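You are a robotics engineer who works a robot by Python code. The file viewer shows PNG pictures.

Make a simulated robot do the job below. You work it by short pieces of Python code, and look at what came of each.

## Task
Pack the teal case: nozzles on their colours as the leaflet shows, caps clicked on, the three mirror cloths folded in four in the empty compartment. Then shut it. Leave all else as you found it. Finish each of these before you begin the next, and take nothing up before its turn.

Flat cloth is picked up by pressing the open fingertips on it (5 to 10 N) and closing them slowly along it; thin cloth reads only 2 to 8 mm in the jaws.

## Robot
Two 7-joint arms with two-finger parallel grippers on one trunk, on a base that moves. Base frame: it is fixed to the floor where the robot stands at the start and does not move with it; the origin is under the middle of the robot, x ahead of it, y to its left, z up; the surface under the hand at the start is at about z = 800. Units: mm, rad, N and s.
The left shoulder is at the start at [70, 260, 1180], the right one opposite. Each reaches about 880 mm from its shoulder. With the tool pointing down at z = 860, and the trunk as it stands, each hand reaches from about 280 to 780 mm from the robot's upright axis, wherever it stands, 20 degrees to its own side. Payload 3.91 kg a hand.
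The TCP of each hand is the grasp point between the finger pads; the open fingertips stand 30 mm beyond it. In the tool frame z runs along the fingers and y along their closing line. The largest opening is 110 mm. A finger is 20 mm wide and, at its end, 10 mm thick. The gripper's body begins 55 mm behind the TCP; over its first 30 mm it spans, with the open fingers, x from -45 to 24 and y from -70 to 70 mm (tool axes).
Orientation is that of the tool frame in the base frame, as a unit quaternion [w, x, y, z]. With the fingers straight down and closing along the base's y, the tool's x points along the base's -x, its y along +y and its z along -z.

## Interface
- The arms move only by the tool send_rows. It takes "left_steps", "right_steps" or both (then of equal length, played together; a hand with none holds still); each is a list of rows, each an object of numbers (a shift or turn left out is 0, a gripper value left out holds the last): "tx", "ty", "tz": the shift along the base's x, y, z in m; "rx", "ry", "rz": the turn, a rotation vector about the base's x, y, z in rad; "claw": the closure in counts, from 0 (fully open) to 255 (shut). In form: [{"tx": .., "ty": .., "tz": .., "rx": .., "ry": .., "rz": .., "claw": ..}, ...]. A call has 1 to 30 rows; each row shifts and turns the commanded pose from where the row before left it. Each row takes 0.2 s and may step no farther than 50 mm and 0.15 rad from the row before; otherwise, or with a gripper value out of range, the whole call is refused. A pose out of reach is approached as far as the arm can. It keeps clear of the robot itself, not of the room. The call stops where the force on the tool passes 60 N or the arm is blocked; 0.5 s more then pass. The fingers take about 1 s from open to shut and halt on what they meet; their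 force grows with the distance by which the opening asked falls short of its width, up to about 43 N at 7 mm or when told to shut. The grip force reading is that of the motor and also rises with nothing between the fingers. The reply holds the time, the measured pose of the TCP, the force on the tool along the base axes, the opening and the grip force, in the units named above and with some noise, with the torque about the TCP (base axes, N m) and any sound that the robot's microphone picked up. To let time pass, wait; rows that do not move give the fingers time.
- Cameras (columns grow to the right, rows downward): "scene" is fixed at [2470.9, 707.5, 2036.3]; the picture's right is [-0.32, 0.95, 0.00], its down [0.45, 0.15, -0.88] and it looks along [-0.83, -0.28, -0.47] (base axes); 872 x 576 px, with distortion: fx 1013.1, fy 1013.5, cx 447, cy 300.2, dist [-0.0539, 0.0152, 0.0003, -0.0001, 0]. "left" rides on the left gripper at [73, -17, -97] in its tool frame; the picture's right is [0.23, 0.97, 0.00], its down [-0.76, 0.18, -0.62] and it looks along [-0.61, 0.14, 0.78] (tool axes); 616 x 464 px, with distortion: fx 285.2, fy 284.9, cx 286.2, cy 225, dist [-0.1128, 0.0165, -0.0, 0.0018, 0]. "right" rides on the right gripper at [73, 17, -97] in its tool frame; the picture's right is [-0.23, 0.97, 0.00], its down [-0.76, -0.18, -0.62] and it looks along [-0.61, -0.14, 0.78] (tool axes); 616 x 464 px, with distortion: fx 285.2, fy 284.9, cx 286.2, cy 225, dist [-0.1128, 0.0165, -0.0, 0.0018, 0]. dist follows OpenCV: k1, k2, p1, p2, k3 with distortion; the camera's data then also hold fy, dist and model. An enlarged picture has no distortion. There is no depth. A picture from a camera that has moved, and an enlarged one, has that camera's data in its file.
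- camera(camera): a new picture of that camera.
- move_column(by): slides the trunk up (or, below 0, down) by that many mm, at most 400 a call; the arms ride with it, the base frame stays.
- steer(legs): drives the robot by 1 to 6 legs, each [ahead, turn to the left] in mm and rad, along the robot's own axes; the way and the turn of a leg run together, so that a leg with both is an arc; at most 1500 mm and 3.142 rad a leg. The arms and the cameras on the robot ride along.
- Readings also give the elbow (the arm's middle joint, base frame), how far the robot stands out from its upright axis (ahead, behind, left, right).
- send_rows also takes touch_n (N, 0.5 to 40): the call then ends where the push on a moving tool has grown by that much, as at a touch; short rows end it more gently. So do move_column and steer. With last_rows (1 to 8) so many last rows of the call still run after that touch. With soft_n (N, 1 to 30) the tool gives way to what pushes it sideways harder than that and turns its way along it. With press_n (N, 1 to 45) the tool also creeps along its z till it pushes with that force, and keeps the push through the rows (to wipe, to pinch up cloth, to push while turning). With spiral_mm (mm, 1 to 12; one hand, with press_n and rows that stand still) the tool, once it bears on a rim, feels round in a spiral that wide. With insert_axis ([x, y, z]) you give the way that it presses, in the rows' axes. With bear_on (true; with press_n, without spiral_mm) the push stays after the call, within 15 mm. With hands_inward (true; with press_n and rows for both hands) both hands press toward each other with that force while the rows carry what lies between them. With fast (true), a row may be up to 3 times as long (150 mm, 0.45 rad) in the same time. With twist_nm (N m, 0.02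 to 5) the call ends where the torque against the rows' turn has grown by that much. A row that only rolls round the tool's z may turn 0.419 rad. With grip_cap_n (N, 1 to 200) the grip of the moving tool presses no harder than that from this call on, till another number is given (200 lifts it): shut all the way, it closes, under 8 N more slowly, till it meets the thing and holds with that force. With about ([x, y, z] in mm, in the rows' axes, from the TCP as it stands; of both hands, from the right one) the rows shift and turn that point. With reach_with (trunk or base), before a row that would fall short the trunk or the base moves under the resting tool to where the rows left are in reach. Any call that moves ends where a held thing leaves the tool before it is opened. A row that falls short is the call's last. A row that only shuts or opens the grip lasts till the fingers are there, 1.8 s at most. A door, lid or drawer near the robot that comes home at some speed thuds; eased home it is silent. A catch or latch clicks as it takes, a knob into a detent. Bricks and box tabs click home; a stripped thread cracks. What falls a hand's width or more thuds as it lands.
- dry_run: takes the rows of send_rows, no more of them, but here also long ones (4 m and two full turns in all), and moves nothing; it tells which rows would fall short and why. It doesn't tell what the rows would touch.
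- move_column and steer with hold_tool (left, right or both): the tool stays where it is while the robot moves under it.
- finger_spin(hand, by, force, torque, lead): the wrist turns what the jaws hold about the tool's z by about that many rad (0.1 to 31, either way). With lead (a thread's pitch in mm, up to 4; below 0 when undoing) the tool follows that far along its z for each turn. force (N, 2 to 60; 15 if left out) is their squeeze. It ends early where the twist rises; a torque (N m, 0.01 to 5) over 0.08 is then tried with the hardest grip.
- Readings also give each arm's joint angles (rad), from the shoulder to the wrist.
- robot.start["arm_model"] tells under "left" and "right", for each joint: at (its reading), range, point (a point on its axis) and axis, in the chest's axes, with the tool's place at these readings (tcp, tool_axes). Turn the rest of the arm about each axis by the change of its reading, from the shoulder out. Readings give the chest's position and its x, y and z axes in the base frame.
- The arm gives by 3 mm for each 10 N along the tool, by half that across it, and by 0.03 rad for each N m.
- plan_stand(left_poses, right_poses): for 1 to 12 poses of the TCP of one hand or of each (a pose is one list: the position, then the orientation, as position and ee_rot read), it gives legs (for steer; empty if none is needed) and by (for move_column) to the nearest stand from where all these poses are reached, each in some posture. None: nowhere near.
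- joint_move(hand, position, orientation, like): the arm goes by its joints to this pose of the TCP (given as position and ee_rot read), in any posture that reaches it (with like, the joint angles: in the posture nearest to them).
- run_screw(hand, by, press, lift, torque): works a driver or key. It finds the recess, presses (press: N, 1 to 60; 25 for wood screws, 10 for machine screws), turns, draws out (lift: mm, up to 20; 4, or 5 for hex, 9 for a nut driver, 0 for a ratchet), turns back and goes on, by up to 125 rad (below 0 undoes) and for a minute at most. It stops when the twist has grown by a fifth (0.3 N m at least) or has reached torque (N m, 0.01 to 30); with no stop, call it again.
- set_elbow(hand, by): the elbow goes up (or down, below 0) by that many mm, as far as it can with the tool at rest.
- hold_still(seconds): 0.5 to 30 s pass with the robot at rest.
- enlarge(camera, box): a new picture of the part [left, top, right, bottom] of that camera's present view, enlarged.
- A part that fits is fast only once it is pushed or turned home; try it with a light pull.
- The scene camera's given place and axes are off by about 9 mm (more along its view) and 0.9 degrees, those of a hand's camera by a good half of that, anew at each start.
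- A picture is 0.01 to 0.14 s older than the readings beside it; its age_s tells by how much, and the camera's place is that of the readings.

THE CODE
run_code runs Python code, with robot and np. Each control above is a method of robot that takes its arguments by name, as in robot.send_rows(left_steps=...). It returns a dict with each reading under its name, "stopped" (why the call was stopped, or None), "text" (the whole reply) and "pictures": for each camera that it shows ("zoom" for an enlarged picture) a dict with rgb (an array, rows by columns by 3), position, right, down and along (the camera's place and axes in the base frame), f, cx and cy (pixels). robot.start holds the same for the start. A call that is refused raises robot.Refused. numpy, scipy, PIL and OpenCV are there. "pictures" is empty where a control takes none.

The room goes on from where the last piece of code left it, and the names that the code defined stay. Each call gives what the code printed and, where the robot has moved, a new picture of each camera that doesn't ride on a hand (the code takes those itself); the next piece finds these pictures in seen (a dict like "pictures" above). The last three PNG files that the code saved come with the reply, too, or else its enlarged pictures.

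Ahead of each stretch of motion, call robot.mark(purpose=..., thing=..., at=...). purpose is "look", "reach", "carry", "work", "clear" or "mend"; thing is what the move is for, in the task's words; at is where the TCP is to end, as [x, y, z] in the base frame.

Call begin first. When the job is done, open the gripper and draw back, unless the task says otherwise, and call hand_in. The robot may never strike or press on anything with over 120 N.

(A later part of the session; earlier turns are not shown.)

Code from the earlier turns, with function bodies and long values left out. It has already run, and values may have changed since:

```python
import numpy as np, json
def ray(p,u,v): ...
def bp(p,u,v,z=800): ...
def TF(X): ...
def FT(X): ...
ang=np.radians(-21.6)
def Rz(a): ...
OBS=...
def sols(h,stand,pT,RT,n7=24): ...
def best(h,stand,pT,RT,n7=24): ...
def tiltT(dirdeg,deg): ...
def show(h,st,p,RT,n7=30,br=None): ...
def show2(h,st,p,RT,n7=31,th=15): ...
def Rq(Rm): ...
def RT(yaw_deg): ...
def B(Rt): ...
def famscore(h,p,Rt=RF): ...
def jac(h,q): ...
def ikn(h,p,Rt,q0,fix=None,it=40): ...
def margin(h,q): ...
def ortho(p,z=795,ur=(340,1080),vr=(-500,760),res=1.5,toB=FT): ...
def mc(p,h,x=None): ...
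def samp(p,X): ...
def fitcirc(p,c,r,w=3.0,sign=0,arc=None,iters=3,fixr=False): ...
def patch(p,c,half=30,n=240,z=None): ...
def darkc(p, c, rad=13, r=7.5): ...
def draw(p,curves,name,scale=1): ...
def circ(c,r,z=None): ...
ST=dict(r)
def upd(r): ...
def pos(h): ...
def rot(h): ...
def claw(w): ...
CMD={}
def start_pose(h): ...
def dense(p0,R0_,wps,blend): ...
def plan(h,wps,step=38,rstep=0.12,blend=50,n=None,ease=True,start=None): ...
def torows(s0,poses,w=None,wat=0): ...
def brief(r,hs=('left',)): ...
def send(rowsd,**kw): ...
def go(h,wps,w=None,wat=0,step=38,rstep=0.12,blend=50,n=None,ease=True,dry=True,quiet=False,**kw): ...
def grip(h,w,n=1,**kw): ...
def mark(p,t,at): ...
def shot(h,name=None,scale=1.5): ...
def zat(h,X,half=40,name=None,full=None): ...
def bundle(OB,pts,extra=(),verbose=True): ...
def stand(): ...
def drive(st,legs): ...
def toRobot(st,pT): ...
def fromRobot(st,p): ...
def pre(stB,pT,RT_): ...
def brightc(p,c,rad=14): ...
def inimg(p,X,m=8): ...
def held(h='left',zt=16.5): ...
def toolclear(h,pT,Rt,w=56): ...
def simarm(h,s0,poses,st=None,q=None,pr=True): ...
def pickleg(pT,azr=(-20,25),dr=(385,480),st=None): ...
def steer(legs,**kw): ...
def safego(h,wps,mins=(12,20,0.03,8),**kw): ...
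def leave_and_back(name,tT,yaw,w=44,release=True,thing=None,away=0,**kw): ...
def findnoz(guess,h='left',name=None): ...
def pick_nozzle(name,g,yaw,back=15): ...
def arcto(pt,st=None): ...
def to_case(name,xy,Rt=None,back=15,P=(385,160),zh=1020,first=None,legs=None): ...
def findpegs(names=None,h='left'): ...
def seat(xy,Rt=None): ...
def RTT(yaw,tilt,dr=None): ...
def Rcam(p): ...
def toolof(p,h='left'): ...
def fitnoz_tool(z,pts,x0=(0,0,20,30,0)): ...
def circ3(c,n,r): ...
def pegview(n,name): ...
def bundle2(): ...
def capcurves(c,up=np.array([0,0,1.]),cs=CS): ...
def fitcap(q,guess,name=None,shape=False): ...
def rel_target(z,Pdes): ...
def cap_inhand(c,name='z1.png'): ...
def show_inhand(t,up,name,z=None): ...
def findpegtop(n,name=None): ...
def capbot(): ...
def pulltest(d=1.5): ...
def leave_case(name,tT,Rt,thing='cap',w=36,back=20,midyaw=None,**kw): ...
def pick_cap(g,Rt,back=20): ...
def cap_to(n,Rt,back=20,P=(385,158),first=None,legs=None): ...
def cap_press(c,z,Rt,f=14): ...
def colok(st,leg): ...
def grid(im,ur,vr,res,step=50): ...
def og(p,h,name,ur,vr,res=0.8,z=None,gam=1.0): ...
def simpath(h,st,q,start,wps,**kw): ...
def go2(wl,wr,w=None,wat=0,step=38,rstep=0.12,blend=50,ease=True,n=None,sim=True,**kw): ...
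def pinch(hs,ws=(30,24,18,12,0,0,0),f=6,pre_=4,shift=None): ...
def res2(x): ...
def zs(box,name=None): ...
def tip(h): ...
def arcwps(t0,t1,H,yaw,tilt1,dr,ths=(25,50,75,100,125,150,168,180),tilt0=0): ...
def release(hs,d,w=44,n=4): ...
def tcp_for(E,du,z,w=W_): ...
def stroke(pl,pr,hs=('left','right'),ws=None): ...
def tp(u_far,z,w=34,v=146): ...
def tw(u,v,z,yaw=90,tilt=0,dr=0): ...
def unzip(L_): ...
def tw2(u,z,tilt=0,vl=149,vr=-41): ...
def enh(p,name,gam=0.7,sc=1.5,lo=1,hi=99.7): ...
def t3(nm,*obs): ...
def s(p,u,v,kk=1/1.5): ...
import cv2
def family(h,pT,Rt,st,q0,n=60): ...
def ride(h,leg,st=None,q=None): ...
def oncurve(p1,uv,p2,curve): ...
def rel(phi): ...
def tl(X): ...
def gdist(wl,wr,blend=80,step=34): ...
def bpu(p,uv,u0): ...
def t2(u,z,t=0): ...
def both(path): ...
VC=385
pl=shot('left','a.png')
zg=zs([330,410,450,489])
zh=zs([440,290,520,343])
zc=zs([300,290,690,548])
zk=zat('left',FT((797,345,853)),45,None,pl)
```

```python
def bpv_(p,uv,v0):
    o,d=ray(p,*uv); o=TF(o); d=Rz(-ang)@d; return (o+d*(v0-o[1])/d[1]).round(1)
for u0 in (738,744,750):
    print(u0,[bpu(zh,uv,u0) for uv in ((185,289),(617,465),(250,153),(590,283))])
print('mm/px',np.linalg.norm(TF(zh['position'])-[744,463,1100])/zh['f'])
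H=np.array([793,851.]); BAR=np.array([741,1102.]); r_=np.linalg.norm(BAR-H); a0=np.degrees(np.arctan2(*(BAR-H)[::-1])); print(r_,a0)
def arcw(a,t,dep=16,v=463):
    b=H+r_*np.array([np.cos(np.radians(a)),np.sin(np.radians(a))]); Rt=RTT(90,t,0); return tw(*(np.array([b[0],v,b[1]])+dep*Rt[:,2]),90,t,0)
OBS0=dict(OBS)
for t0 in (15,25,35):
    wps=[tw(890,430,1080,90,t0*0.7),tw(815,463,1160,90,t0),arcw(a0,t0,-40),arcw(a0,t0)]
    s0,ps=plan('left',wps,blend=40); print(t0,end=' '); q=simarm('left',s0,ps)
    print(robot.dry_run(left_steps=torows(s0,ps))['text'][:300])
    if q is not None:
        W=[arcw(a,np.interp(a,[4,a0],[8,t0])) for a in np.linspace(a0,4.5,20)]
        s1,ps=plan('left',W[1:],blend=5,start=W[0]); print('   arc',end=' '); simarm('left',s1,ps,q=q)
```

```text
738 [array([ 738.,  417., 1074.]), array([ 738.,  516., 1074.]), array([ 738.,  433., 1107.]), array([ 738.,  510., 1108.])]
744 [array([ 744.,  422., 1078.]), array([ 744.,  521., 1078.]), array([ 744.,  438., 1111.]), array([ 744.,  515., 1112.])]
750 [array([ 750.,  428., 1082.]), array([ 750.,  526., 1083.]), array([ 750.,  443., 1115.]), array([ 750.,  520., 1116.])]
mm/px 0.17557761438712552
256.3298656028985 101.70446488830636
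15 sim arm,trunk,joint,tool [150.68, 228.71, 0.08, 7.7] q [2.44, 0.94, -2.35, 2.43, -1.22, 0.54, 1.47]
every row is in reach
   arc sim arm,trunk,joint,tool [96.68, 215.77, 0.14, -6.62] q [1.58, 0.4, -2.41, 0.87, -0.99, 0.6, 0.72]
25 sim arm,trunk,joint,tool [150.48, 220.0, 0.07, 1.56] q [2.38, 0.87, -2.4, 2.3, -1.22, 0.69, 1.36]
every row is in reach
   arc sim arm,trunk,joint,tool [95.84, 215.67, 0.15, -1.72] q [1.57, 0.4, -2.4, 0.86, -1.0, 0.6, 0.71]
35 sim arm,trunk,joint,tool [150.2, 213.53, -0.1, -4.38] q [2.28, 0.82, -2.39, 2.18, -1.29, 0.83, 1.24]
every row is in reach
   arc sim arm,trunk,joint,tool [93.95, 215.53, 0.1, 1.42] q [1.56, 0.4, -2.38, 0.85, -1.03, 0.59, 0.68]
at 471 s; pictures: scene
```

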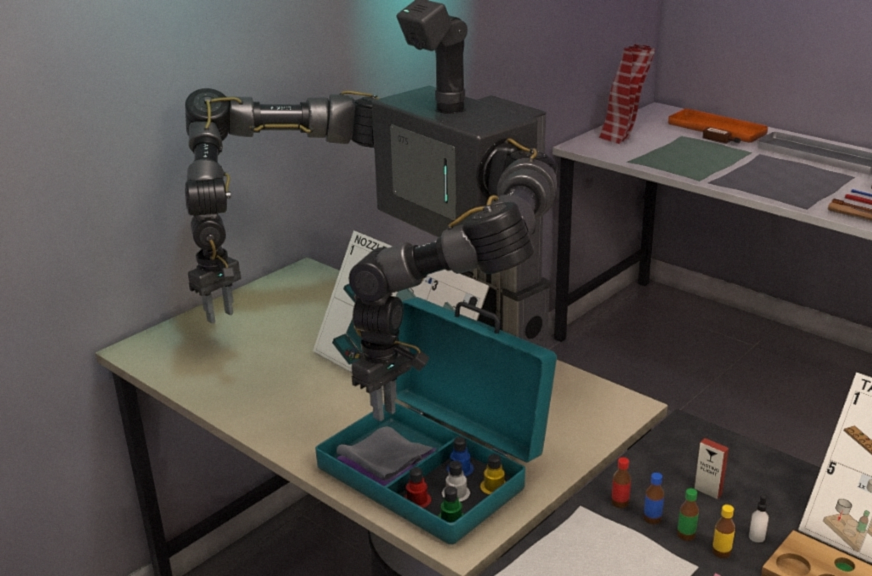

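```python
BAR=np.array([737,1106.]); r_=np.linalg.norm(BAR-H); a0=np.degrees(np.arctan2(*(BAR-H)[::-1]))
mark('reach','lid of the teal case',arcw(a0,20)[0])
safego('left',[tw(895,430,1075,90,14),tw(820,462,1160,90,20),arcw(a0,20,-42,465)],w=28,blend=45)
pl=shot('left','a.png'); zl=zat('left',FT((737,465,1095)),110,None,pl); enh(zl,'b.png',gam=0.7); zh=zs([440,290,520,343]); enh(zh,'c.png',gam=0.7,sc=1)
```

```text
sim arm,trunk,joint,tool [150.31, 222.95, 0.12, 40.73] q [2.55, 0.86, -2.38, 2.27, -1.3, 0.79, 1.31]
left T [ 760.4  465.2 1172.9] F [0.9, -0.1, 0.3] w 28.4 g 0.1 q [2.529, 0.873, -2.335, 2.281, -1.328, 0.785, 1.318] elT [ 691.   653.3 1478. ]
  t 474.1 chest [418.1, -3.9, 1276.7] stopped: None ["left joints allow a turn about the tool's z of: [4.189, -1.571]"]
at 474 s; pictures: scene, a.png, b.png, c.png
```

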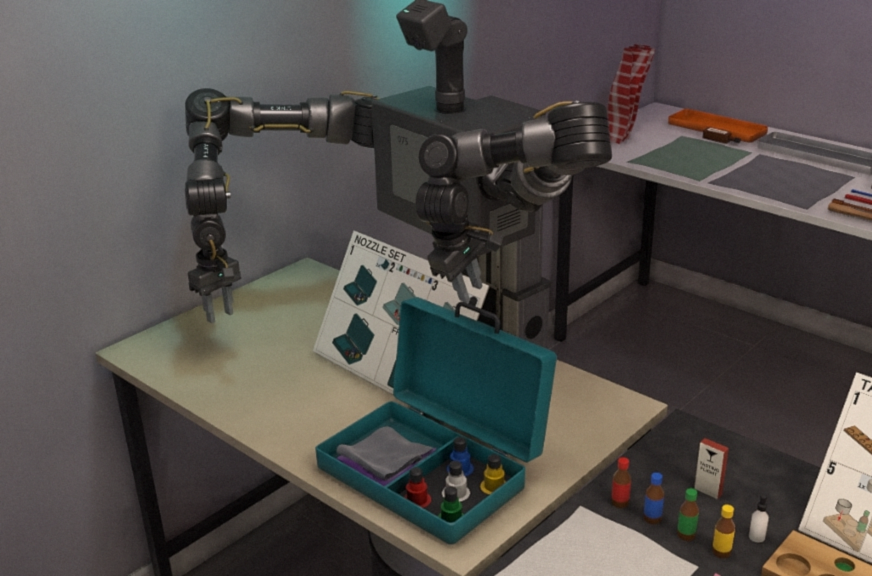

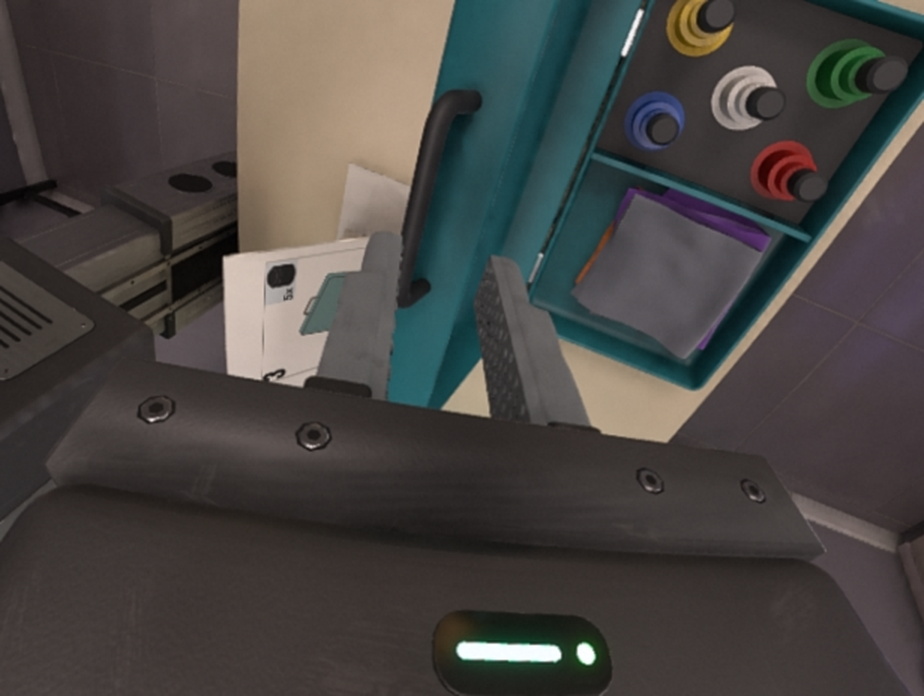

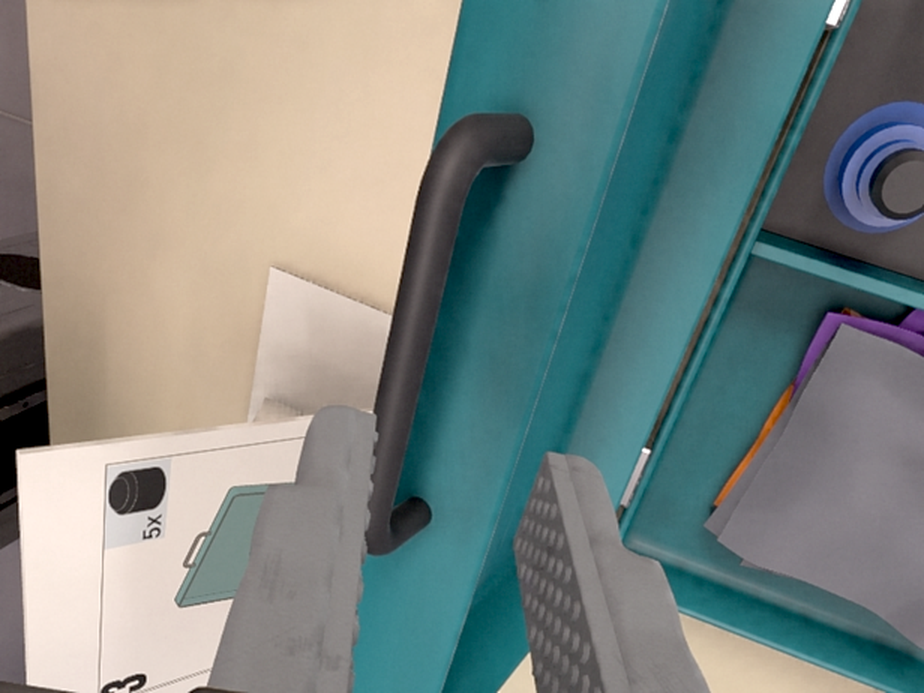

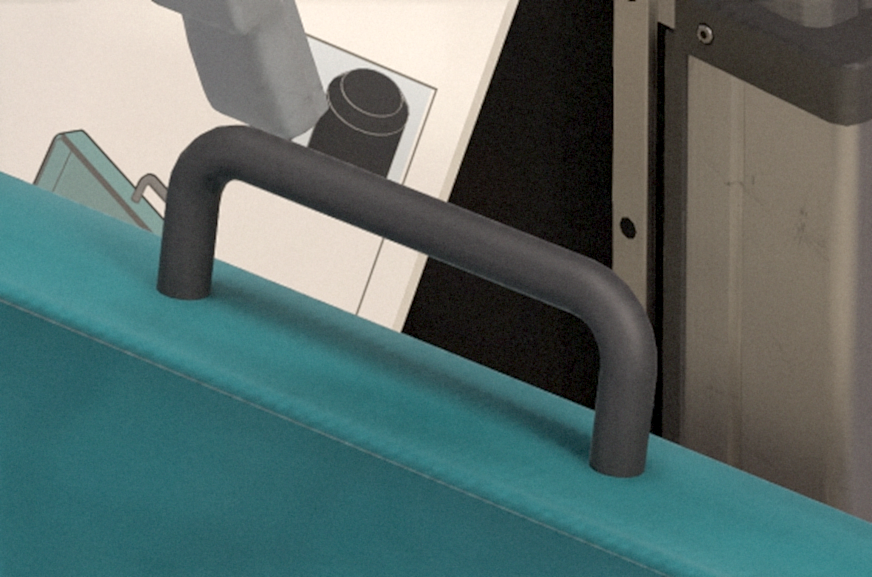

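```python
GL=mc(zl,'left')
t3('post+',s(GL,513,138),(zh,617,465)); t3('post-',s(GL,413,515),(zh,185,289))
for uv in ((441,205),(419,300),(397,400)): print('bar',oncurve(GL,np.array(uv)/1.5,zh,[(165,121),(250,153),(590,283),(675,316)]))
for uv in ((668,5),(590,232),(530,420)): print('rim',oncurve(GL,np.array(uv)/1.5,zh,[(-315,161.5),(0,300),(630,577),(945,715)]))
for uv in ((461,5),(436,140)): print('back',oncurve(GL,np.array(uv)/1.5,zh,[(0,173),(872,522),(1308,696)]))
zk=zs([470,430,550,483]); enh(zk,'a.png',gam=0.7,sc=1)
zk2=zat('left',FT((797,570,853)),45,None,pl); enh(zk2,'b.png',gam=0.7)
zk3=zat('left',FT((990,600,853)),75,None,pl); enh(zk3,'c.png',gam=0.7)
```

```text
post+ [ 728.8  508.6 1066.8] [0.4, 0.4]
post- [ 728.4  408.  1066.6] [0.6, 0.6]
bar (array([ 725.2,  497. , 1098.7]), [0.0, 0.0], array([577., 278.]))
bar (array([ 724.9,  477.6, 1098.2]), [0.1, 0.1], array([493., 246.]))
bar (array([ 725. ,  453.9, 1098. ]), [0.1, 0.1], array([388., 206.]))
rim (array([ 752.2,  538.4, 1063.1]), [0.1, 0.1], array([663., 592.]))
rim (array([ 751.7,  494.5, 1063.5]), [0.1, 0.1], array([469., 506.]))
rim (array([ 752.5,  447.1, 1065. ]), [0.0, 0.0], array([261., 415.]))
back (array([ 709.3,  528.6, 1062. ]), [0.1, 0.1], array([774., 483.]))
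back (array([ 710.5,  502.5, 1062.9]), [0.2, 0.2], array([651., 434.]))
at 474 s; pictures: a.png, b.png, c.png
```

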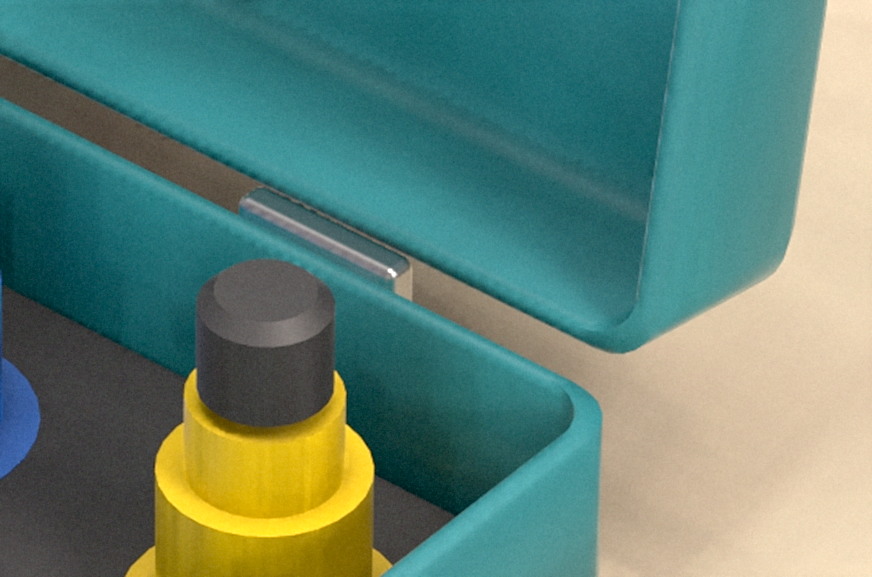

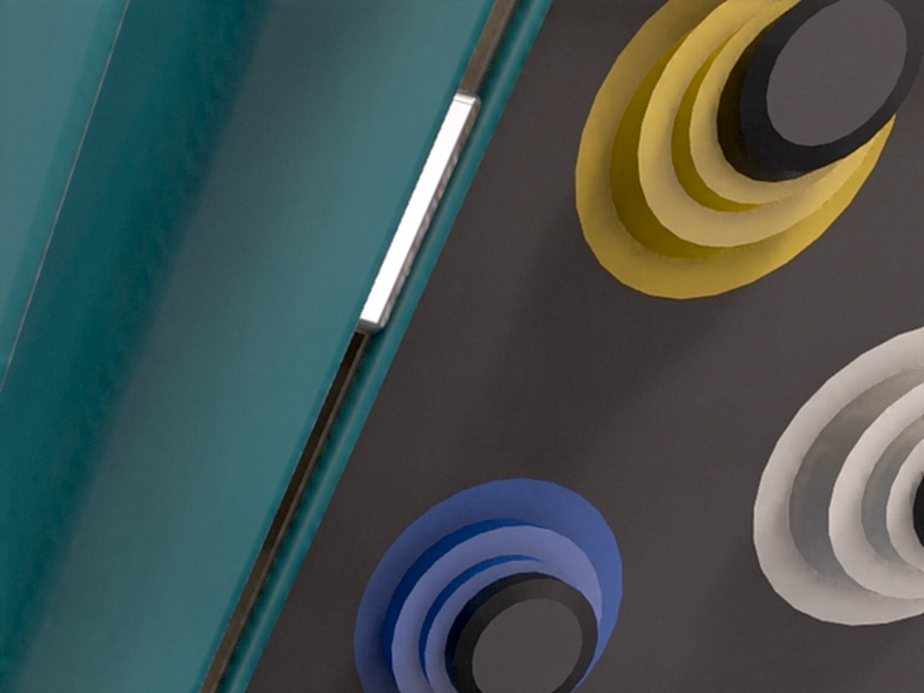

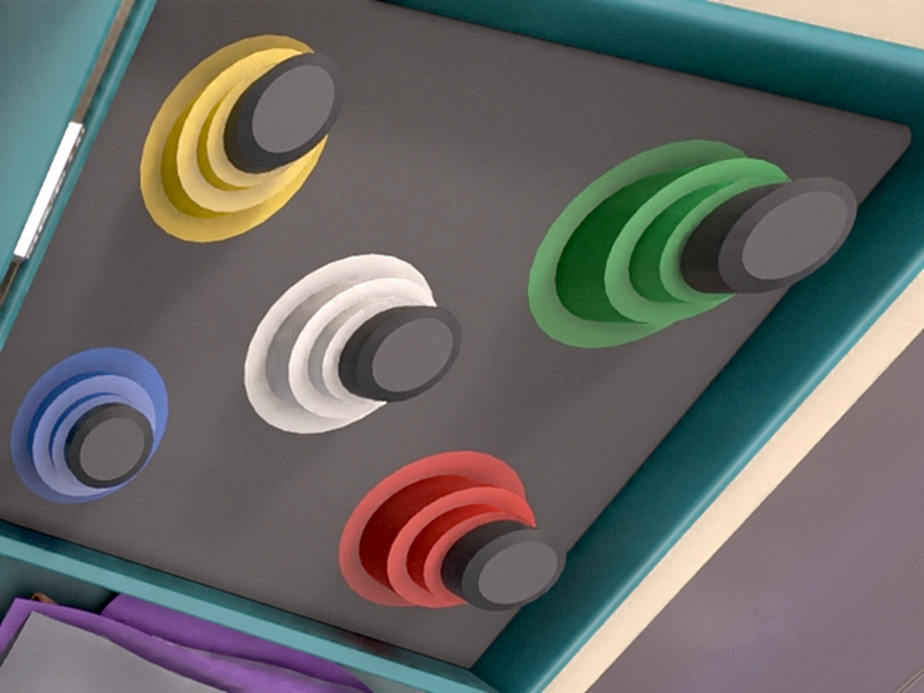

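```python
GK=mc(zk2,'left'); GF=mc(zk3,'left')
t3('hinge+',s(GK,466,100),(zk,397,262)); t3('hinge-',s(GK,372,320),(zk,258,194))
for uv in ((492,5),(340,365),(270,530)): print('lid hinge-side rim',oncurve(GK,np.array(uv)/1.5,zk,[(-300,-95),(0,55),(300,200),(590,340),(700,393)]))
for uv in ((533,5),(365,385),(290,555)): print('base back rim',oncurve(GK,np.array(uv)/1.5,zk,[(-300,-45),(0,104),(300,252),(560,380),(700,449)]))
for zz in (846,850):
    print(zz,[TF(bp(GF,u/1.5,v/1.5,zz)).round(1) for u,v in ((920,277),(700,517),(540,692))],[TF(bp(GK,u/1.5,v/1.5,zz)).round(1) for u,v in ((518,5),(352,378))])
zf=zs([400,490,480,543]); enh(zf,'a.png',gam=0.7,sc=1)
```

```text
hinge+ [791.6 585.5 853.3] [0.5, 0.5]
hinge- [791.6 553.2 852.8] [1.0, 1.0]
lid hinge-side rim (array([789.3, 597.5, 854.9]), [0.1, 0.1], array([456., 275.]))
lid hinge-side rim (array([790.1, 544.6, 855. ]), [0.0, 0.0], array([220., 161.]))
lid hinge-side rim (array([790.4, 516.2, 855.1]), [0.1, 0.1], array([ 97., 102.]))
base back rim (array([796.1, 599.4, 849.8]), [0.1, 0.1], array([439., 321.]))
base back rim (array([796.3, 542.8, 849.6]), [0.1, 0.1], array([190., 198.]))
base back rim (array([796.3, 513.1, 849.4]), [0.0, 0.0], array([ 64., 136.]))
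846 [array([1016. ,  600.6,  846. ]), array([1015.5,  537.4,  846. ]), array([1015.1,  478.7,  846. ])] [array([793.9, 599.6, 846. ]), array([793.5, 543.4, 846. ])]
850 [array([1013.7,  600. ,  850. ]), array([1013.2,  537.3,  850. ]), array([1012.9,  479.2,  850. ])] [array([793.7, 599. , 850. ]), array([793.4, 543.3, 850. ])]
at 474 s; pictures: a.png
```

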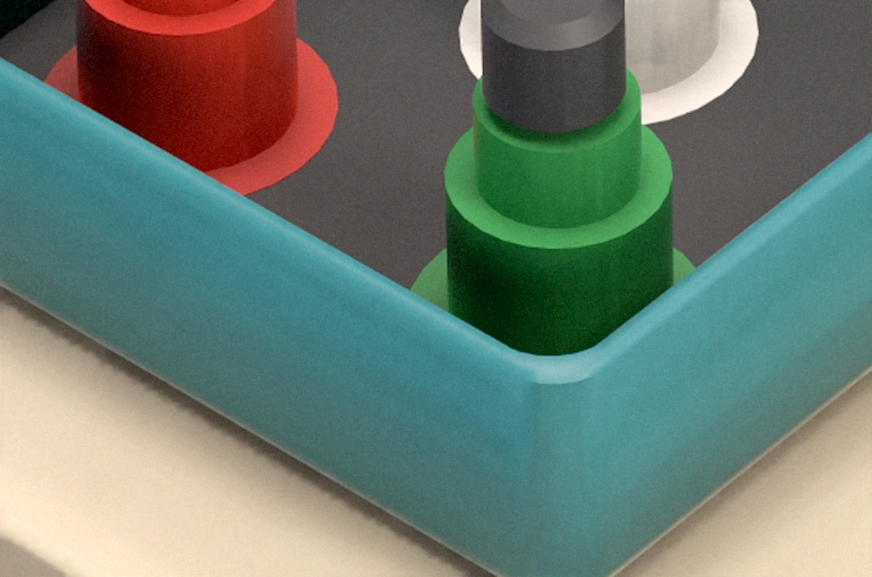

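```python
H=np.array([790.5,850.]); BAR=np.array([725,1098.2]); r_=np.linalg.norm(BAR-H); a0=np.degrees(np.arctan2(*(BAR-H)[::-1])); VH=460; print(r_,a0)
mark('reach','lid of the teal case',arcw(a0,22,16,VH)[0])
safego('left',[arcw(a0,22,-16,VH),arcw(a0,22,16,VH)],w=25,blend=12,step=16)
pl=shot('left','a.png'); zh=zs([430,275,530,341]); enh(zh,'b.png',gam=0.7,sc=1)
```

```text
256.69727306693386 104.78332553075855
sim arm,trunk,joint,tool [168.34, 239.66, 0.11, -8.57] q [2.39, 0.92, -2.35, 2.41, -1.22, 0.63, 1.45]
left T [ 729.4  460.5 1110.5] F [0.3, -0.2, 0.2] w 25.6 g 0.0 q [2.388, 0.915, -2.354, 2.412, -1.215, 0.623, 1.456] elT [ 710.2  661.9 1443. ]
  t 475.7 chest [418.4, -3.8, 1277.3] stopped: None ["left joints allow a turn about the tool's z of: [4.363, -1.396]"]
at 476 s; pictures: scene, a.png, b.png
```

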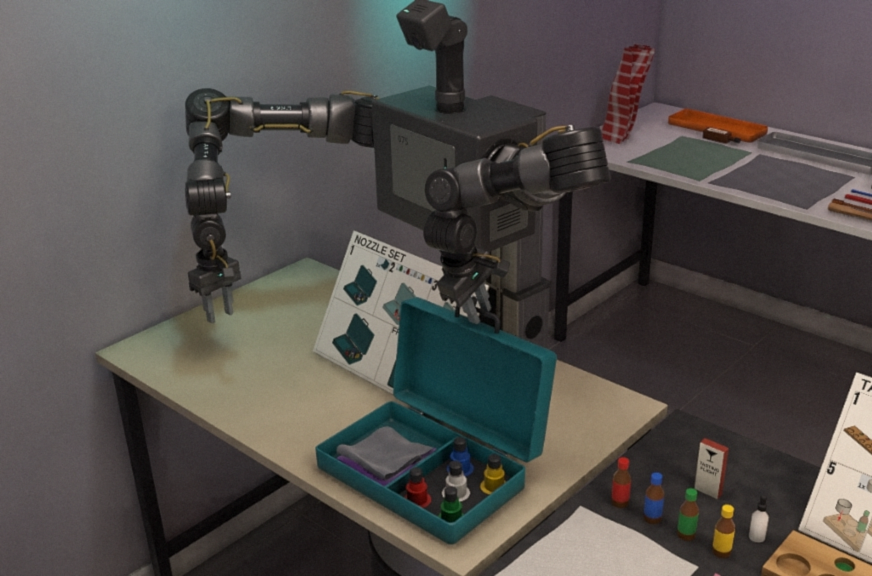

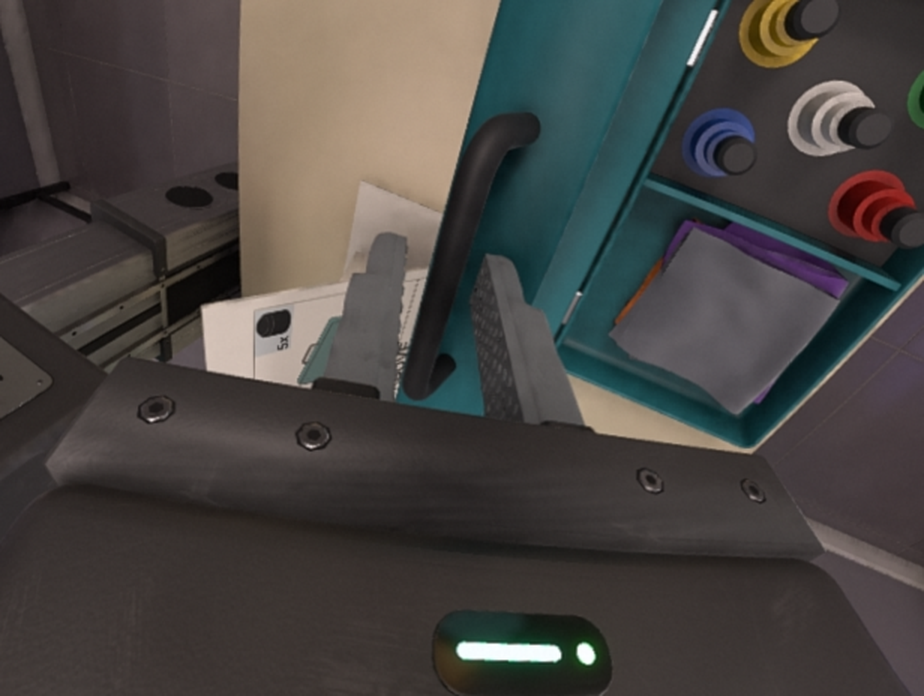

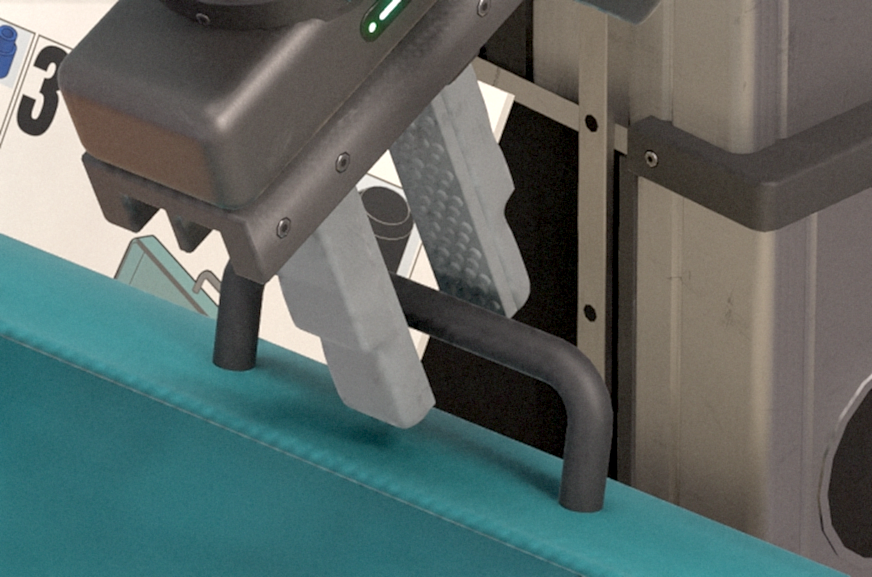

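```python
r=upd(robot.send_rows(left_steps=[dict(claw=claw(0))],grip_cap_n=15)); brief(r,('left',))
def tl_(a): return float(np.interp(a,[4.5,45,a0],[10,16,22]))
AE=a0-100.3
mark('work','lid of the teal case',arcw(AE,10,16,VH)[0])
go('left',[arcw(a,tl_(a),16,VH) for a in np.linspace(a0,70,13)[1:]],blend=3,step=18)
print('F in T',(Rz(-ang)@np.array(ST['left_wrist_force'])).round(1))
pl=shot('left','a.png')
```

```text
left T [ 729.9  460.4 1110.2] F [0.7, -0.3, 1.1] w 9.7 g 18.9 q [2.386, 0.915, -2.354, 2.41, -1.215, 0.621, 1.454] elT [ 711.1  662.3 1442.9]
  t 477.2 chest [418.2, -3.8, 1277.3] stopped: None ["left joints allow a turn about the tool's z of: [4.363, -1.396]"]
left T [ 882.9  461.  1103.6] F [1.7, 2.5, 1.6] w 9.7 g 19.5 q [2.236, 0.675, -2.435, 1.817, -1.236, 0.677, 1.051] elT [ 772.9  587.8 1448. ]
  t 479.9 chest [418.4, -3.4, 1276.3] stopped: None ["left joints allow a turn about the tool's z of: [4.014, -1.92]"]
F in T [0.7 3.  1.6]
at 480 s; pictures: scene, a.png
```

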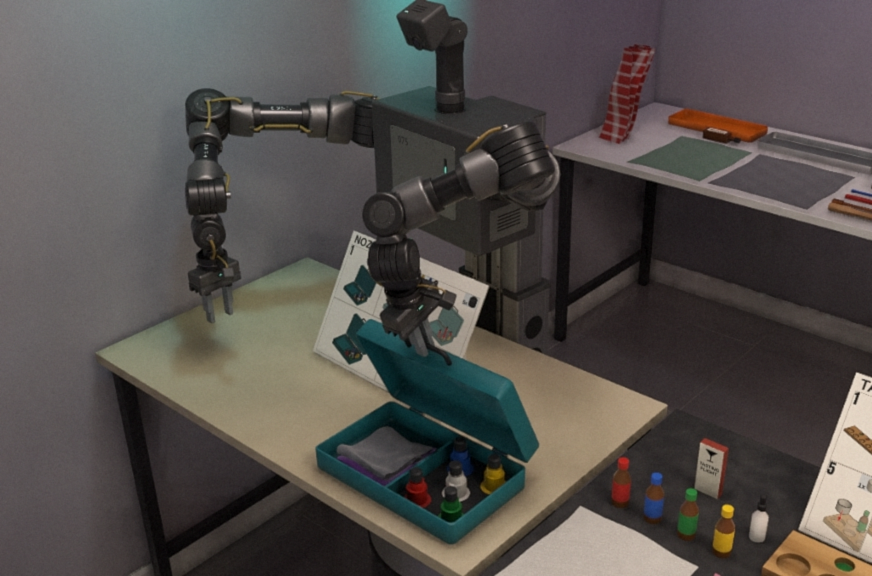

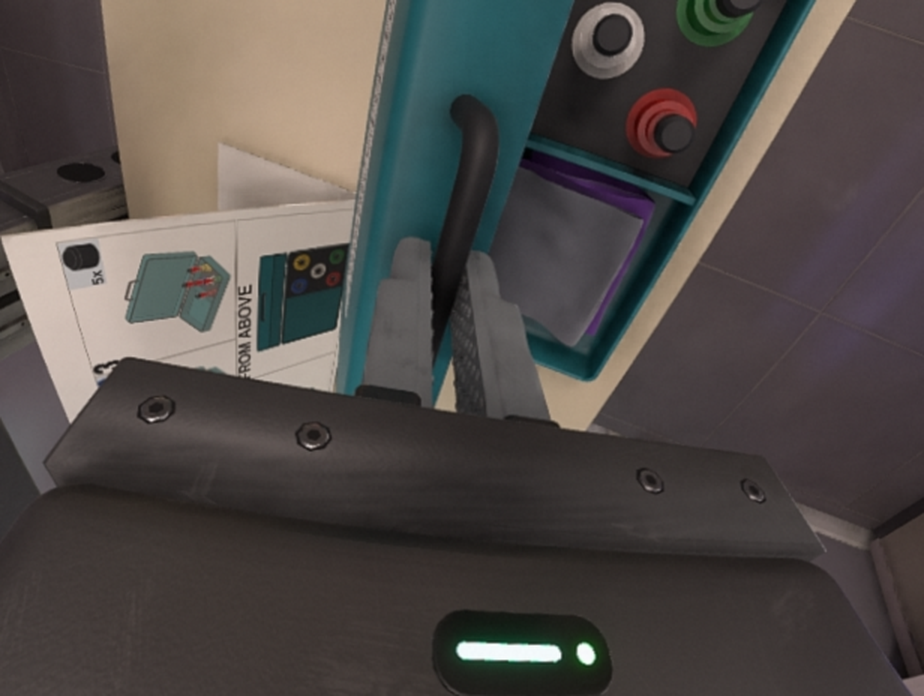

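```python
go('left',[arcw(a,tl_(a),16,VH) for a in np.linspace(70,11,21)[1:]],blend=3,step=19)
print('F in T',(Rz(-ang)@np.array(ST['left_wrist_force'])).round(1))
pl=shot('left','a.png'); zg=zs([290,370,560,549]); enh(zg,'b.png',gam=0.8,sc=1)
```

```text
left T [1044.2  460.7  911.2] F [-1.3, 1.9, -1.8] w 9.7 g 19.3 q [1.58, 0.386, -2.302, 0.798, -1.201, 0.595, 0.578] elT [ 862.9  477.2 1259. ]
  t 483.5 chest [418.5, -3.6, 1276.6] stopped: None ["left joints allow a turn about the tool's z of: [3.665, -2.618]"]
F in T [-1.9  1.3 -1.8]
at 484 s; pictures: scene, a.png, b.png
```

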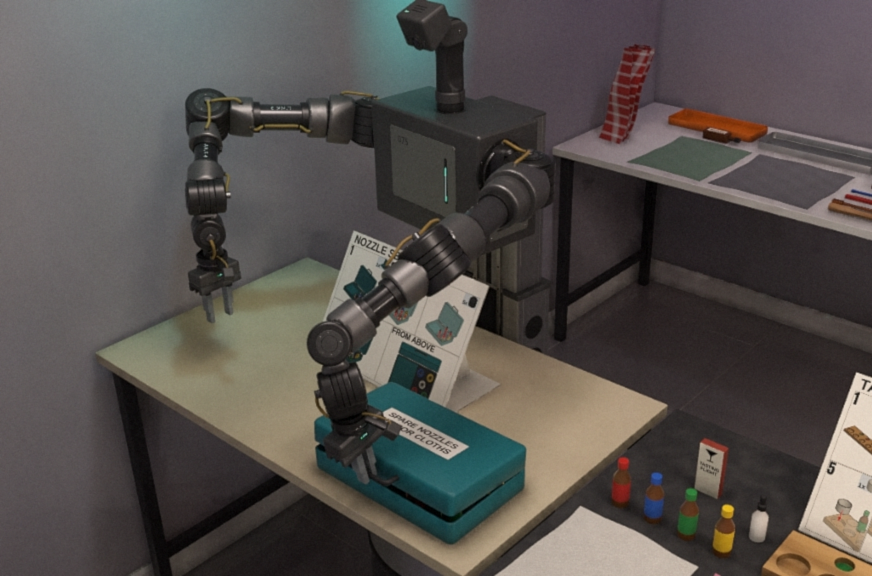

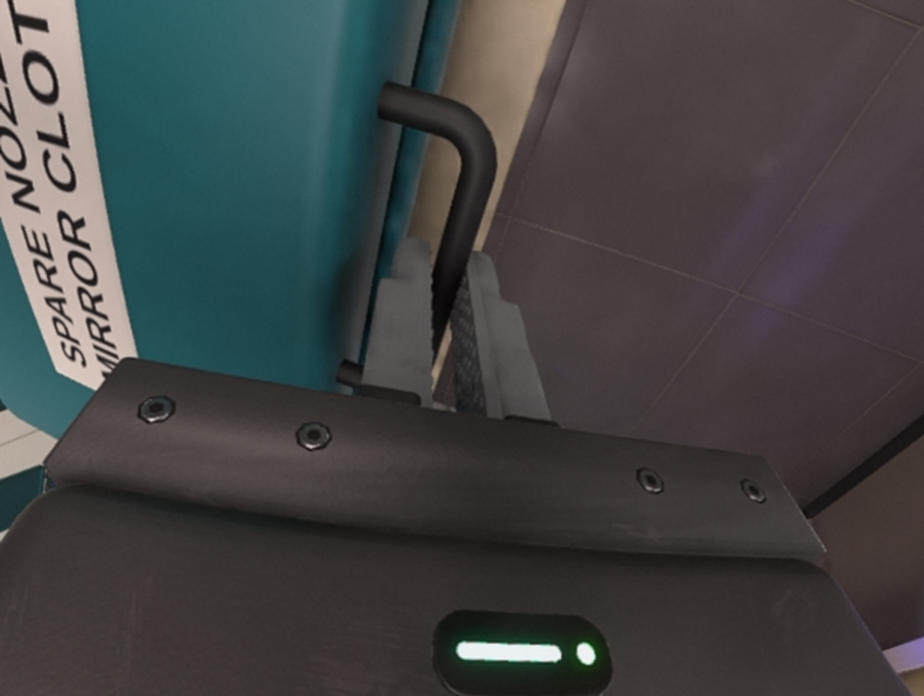

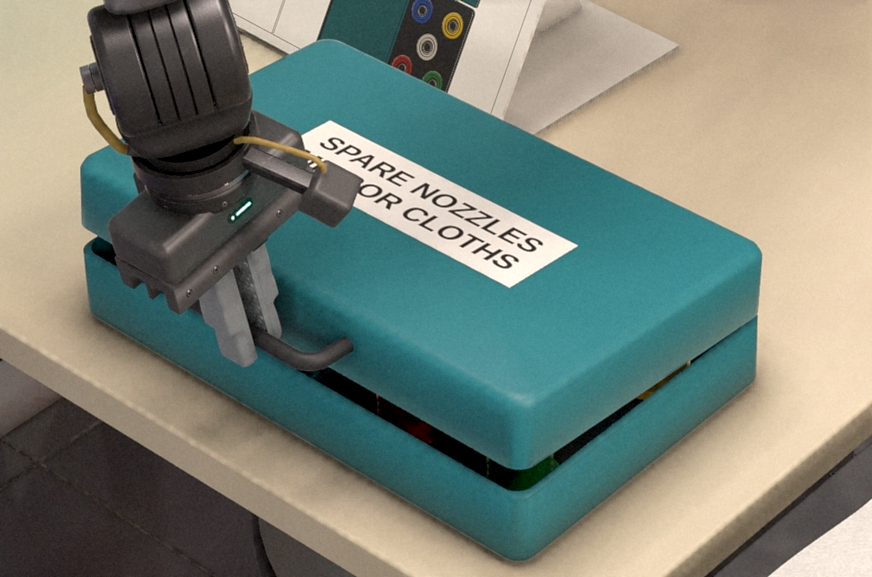

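```python
r=go('left',[arcw(a,tl_(a),16,VH) for a in (9,7,5,3)],blend=2,n=12,ease=False,touch_n=8); CMD.clear()
print('F in T',(Rz(-ang)@np.array(ST['left_wrist_force'])).round(1)); print(r['text'][:400]); print(r.get('heard'))
pl=shot('left','a.png'); zg=zs([290,370,560,549]); enh(zg,'b.png',gam=0.8,sc=1)
```

```text
left T [1047.4  459.8  892.3] F [-2.7, 2.3, 3.1] w 9.7 g 19.2 q [1.536, 0.375, -2.297, 0.747, -1.161, 0.593, 0.571] elT [ 862.6  472.7 1243. ]
  t 486.0 chest [417.3, -3.6, 1276.6] stopped: stopped in row 10 (left hand): the force on the tool changed by as much as was asked; the commanded pose now lies on the row's line, as far along as the tool got ["left joints allow a turn about the tool's z of: [3.665, -2.793]", "stopped in row 10 (left hand): the force on the tool changed by as much as was asked; the commanded pose now lies on the row's line, as far along as the tool got"]
F in T [-3.4  1.1  3.1]
time: 486.0
left_position: [1143.1, 41.9, 892.3]
left_ee_rot: [-0.072, 0.823, 0.561, -0.05]
left_wrist_force: [-2.7, 2.3, 3.1]
left_moment: [0.27, 0.09, 0.26]
left_grip_width: 9.7
left_finger_force: 19.2
left_joint angles: [1.536, 0.375, -2.297, 0.747, -1.161, 0.593, 0.571]
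left_elbow: [976.0, 122.0, 1243.0]
right_position: [738.2, -497.0, 940.9]
right_ee_rot: [0.0, 0.827, 0.563, 0.002]
right_wris
None
at 486 s; pictures: scene, a.png, b.png
```

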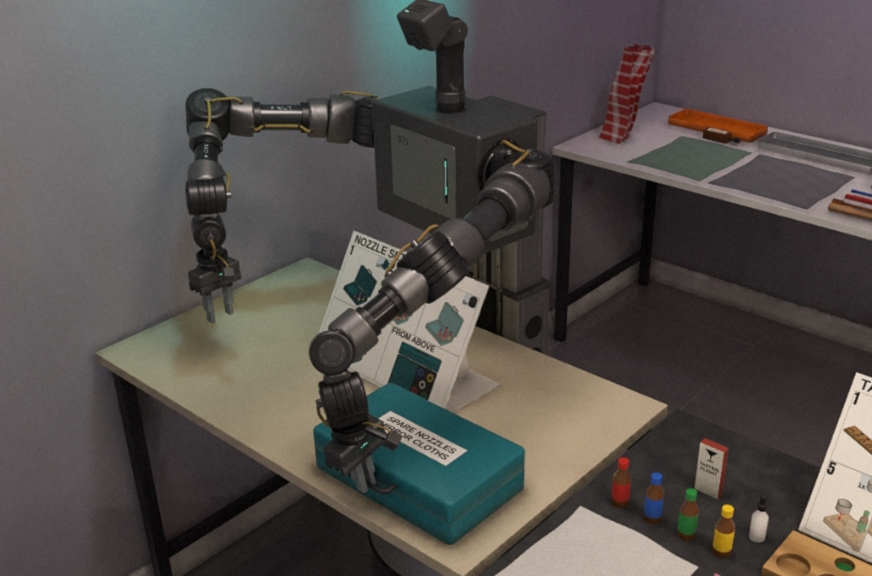

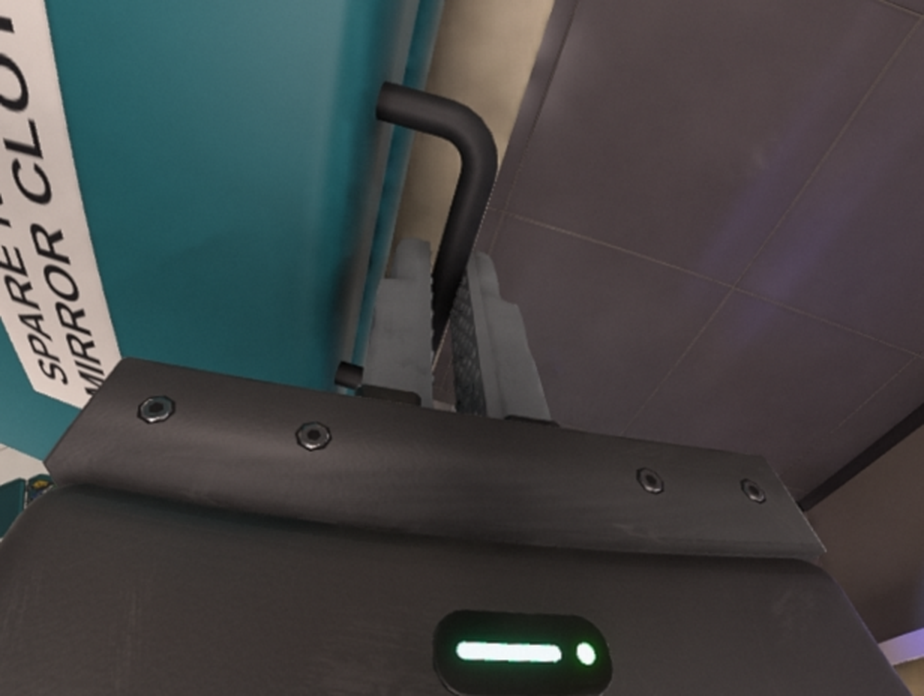

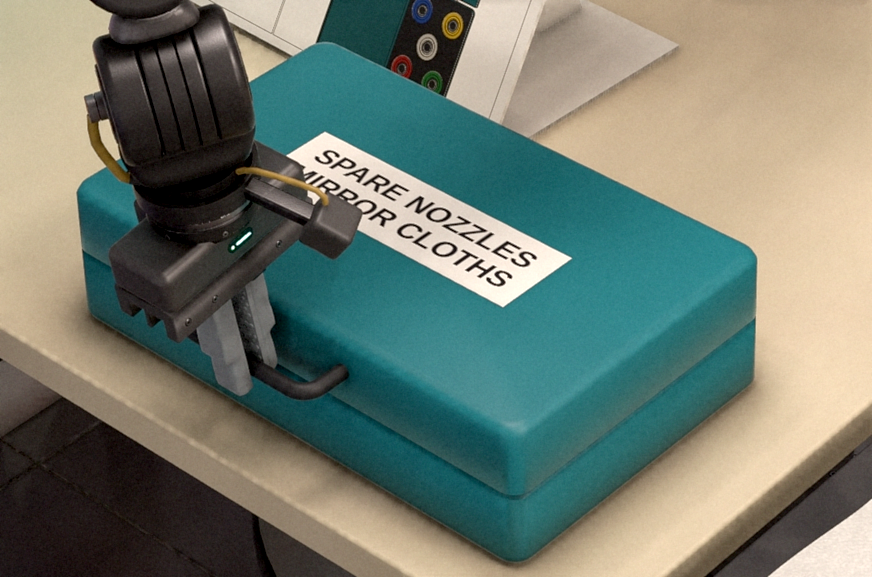

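```python
z1=zs([420,500,480,540]); enh(z1,'a.png',gam=0.7,sc=1)
z2=zs([480,445,540,485]); enh(z2,'b.png',gam=0.7,sc=1)
zl=zat('left',FT((1012,520,850)),50); enh(zl,'c.png',gam=0.7)
GL=mc(pl,'left'); t3('post base',s(GL,382,101),(zg,343,373))
```

```text
post base [1015.3  507.1  871.4] [0.1, 0.1]
at 486 s; pictures: a.png, b.png, c.png
```

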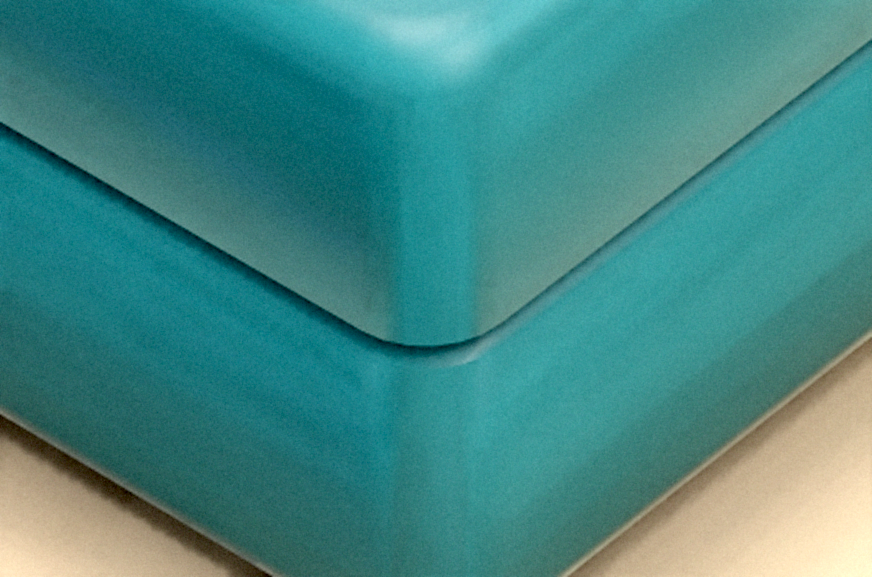

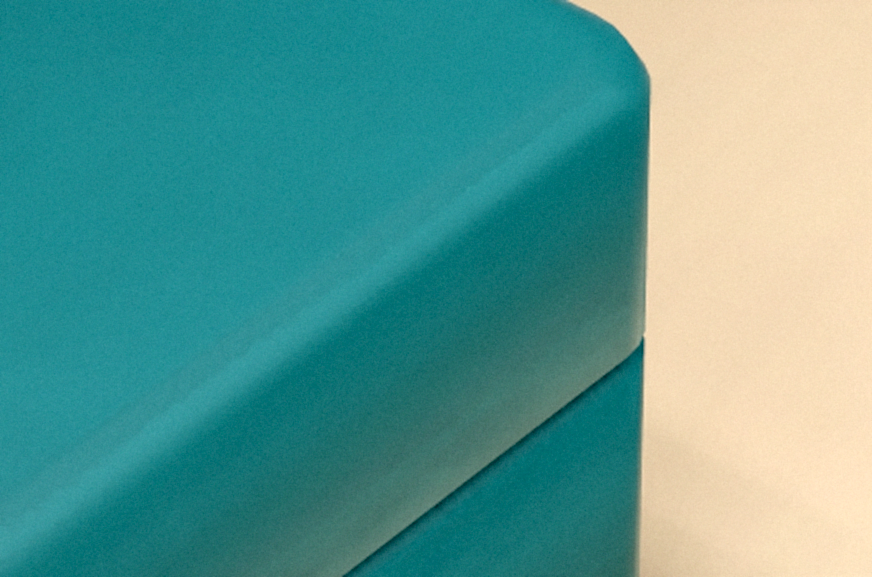

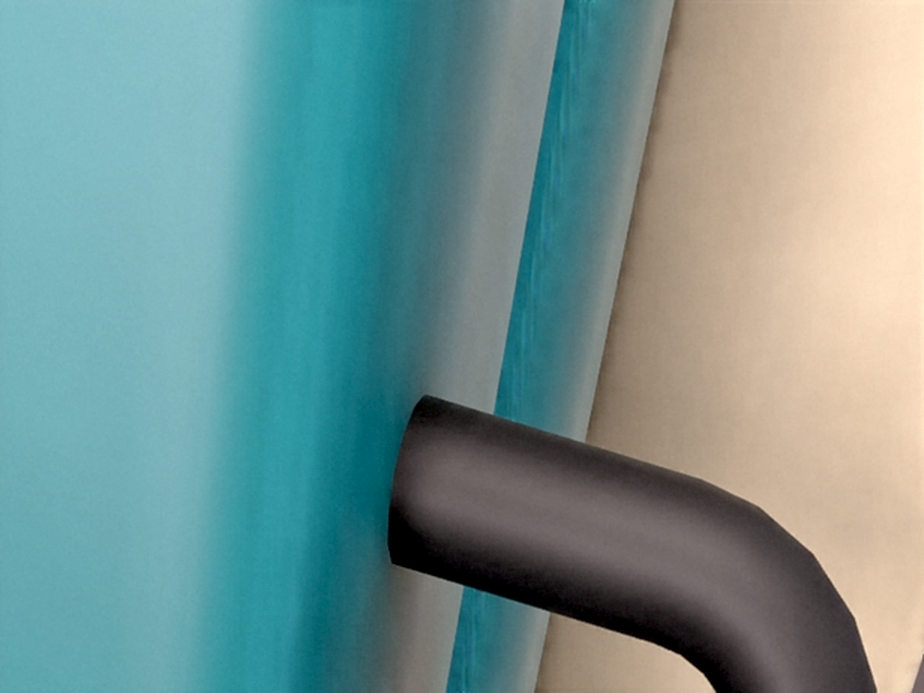

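```python
r=upd(robot.send_rows(left_steps=[dict(tz=-0.001)]*6+[{}],touch_n=11)); CMD.clear(); brief(r,('left',)); print(r.get('heard'))
z1b=zs([420,500,480,540]); enh(z1b,'a.png',gam=0.7,sc=1)
zg=zs([290,370,560,549]); pl=shot('left','b.png'); GL=mc(pl,'left')
a=cv2.cvtColor(z1['rgb'],cv2.COLOR_RGB2GRAY).astype(np.float32); b=cv2.cvtColor(z1b['rgb'],cv2.COLOR_RGB2GRAY).astype(np.float32)
for nm,im in (('before',a),('after',b)):
    pr_=cv2.GaussianBlur(im,(0,0),2)[300:400,425:445].mean(1); print(nm,300+pr_.argmin())
```

```text
left T [1047.6  459.7  892.3] F [-2.3, 3.1, 2.4] w 9.7 g 19.5 q [1.534, 0.374, -2.299, 0.74, -1.164, 0.597, 0.569] elT [ 862.9  471.8 1243. ]
  t 488.0 chest [417.3, -3.5, 1276.5] stopped: stopped in row 7 (left hand): the force on the tool changed by as much as was asked; the commanded pose now lies on the row's line, as far along as the tool got ["left joints allow a turn about the tool's z of: [3.665, -2.793]", "stopped in row 7 (left hand): the force on the tool changed by as much as was asked; the commanded pose now lies on the row's line, as far along as the tool got"]
None
before 349
after 349
at 488 s; pictures: scene, a.png, b.png
```

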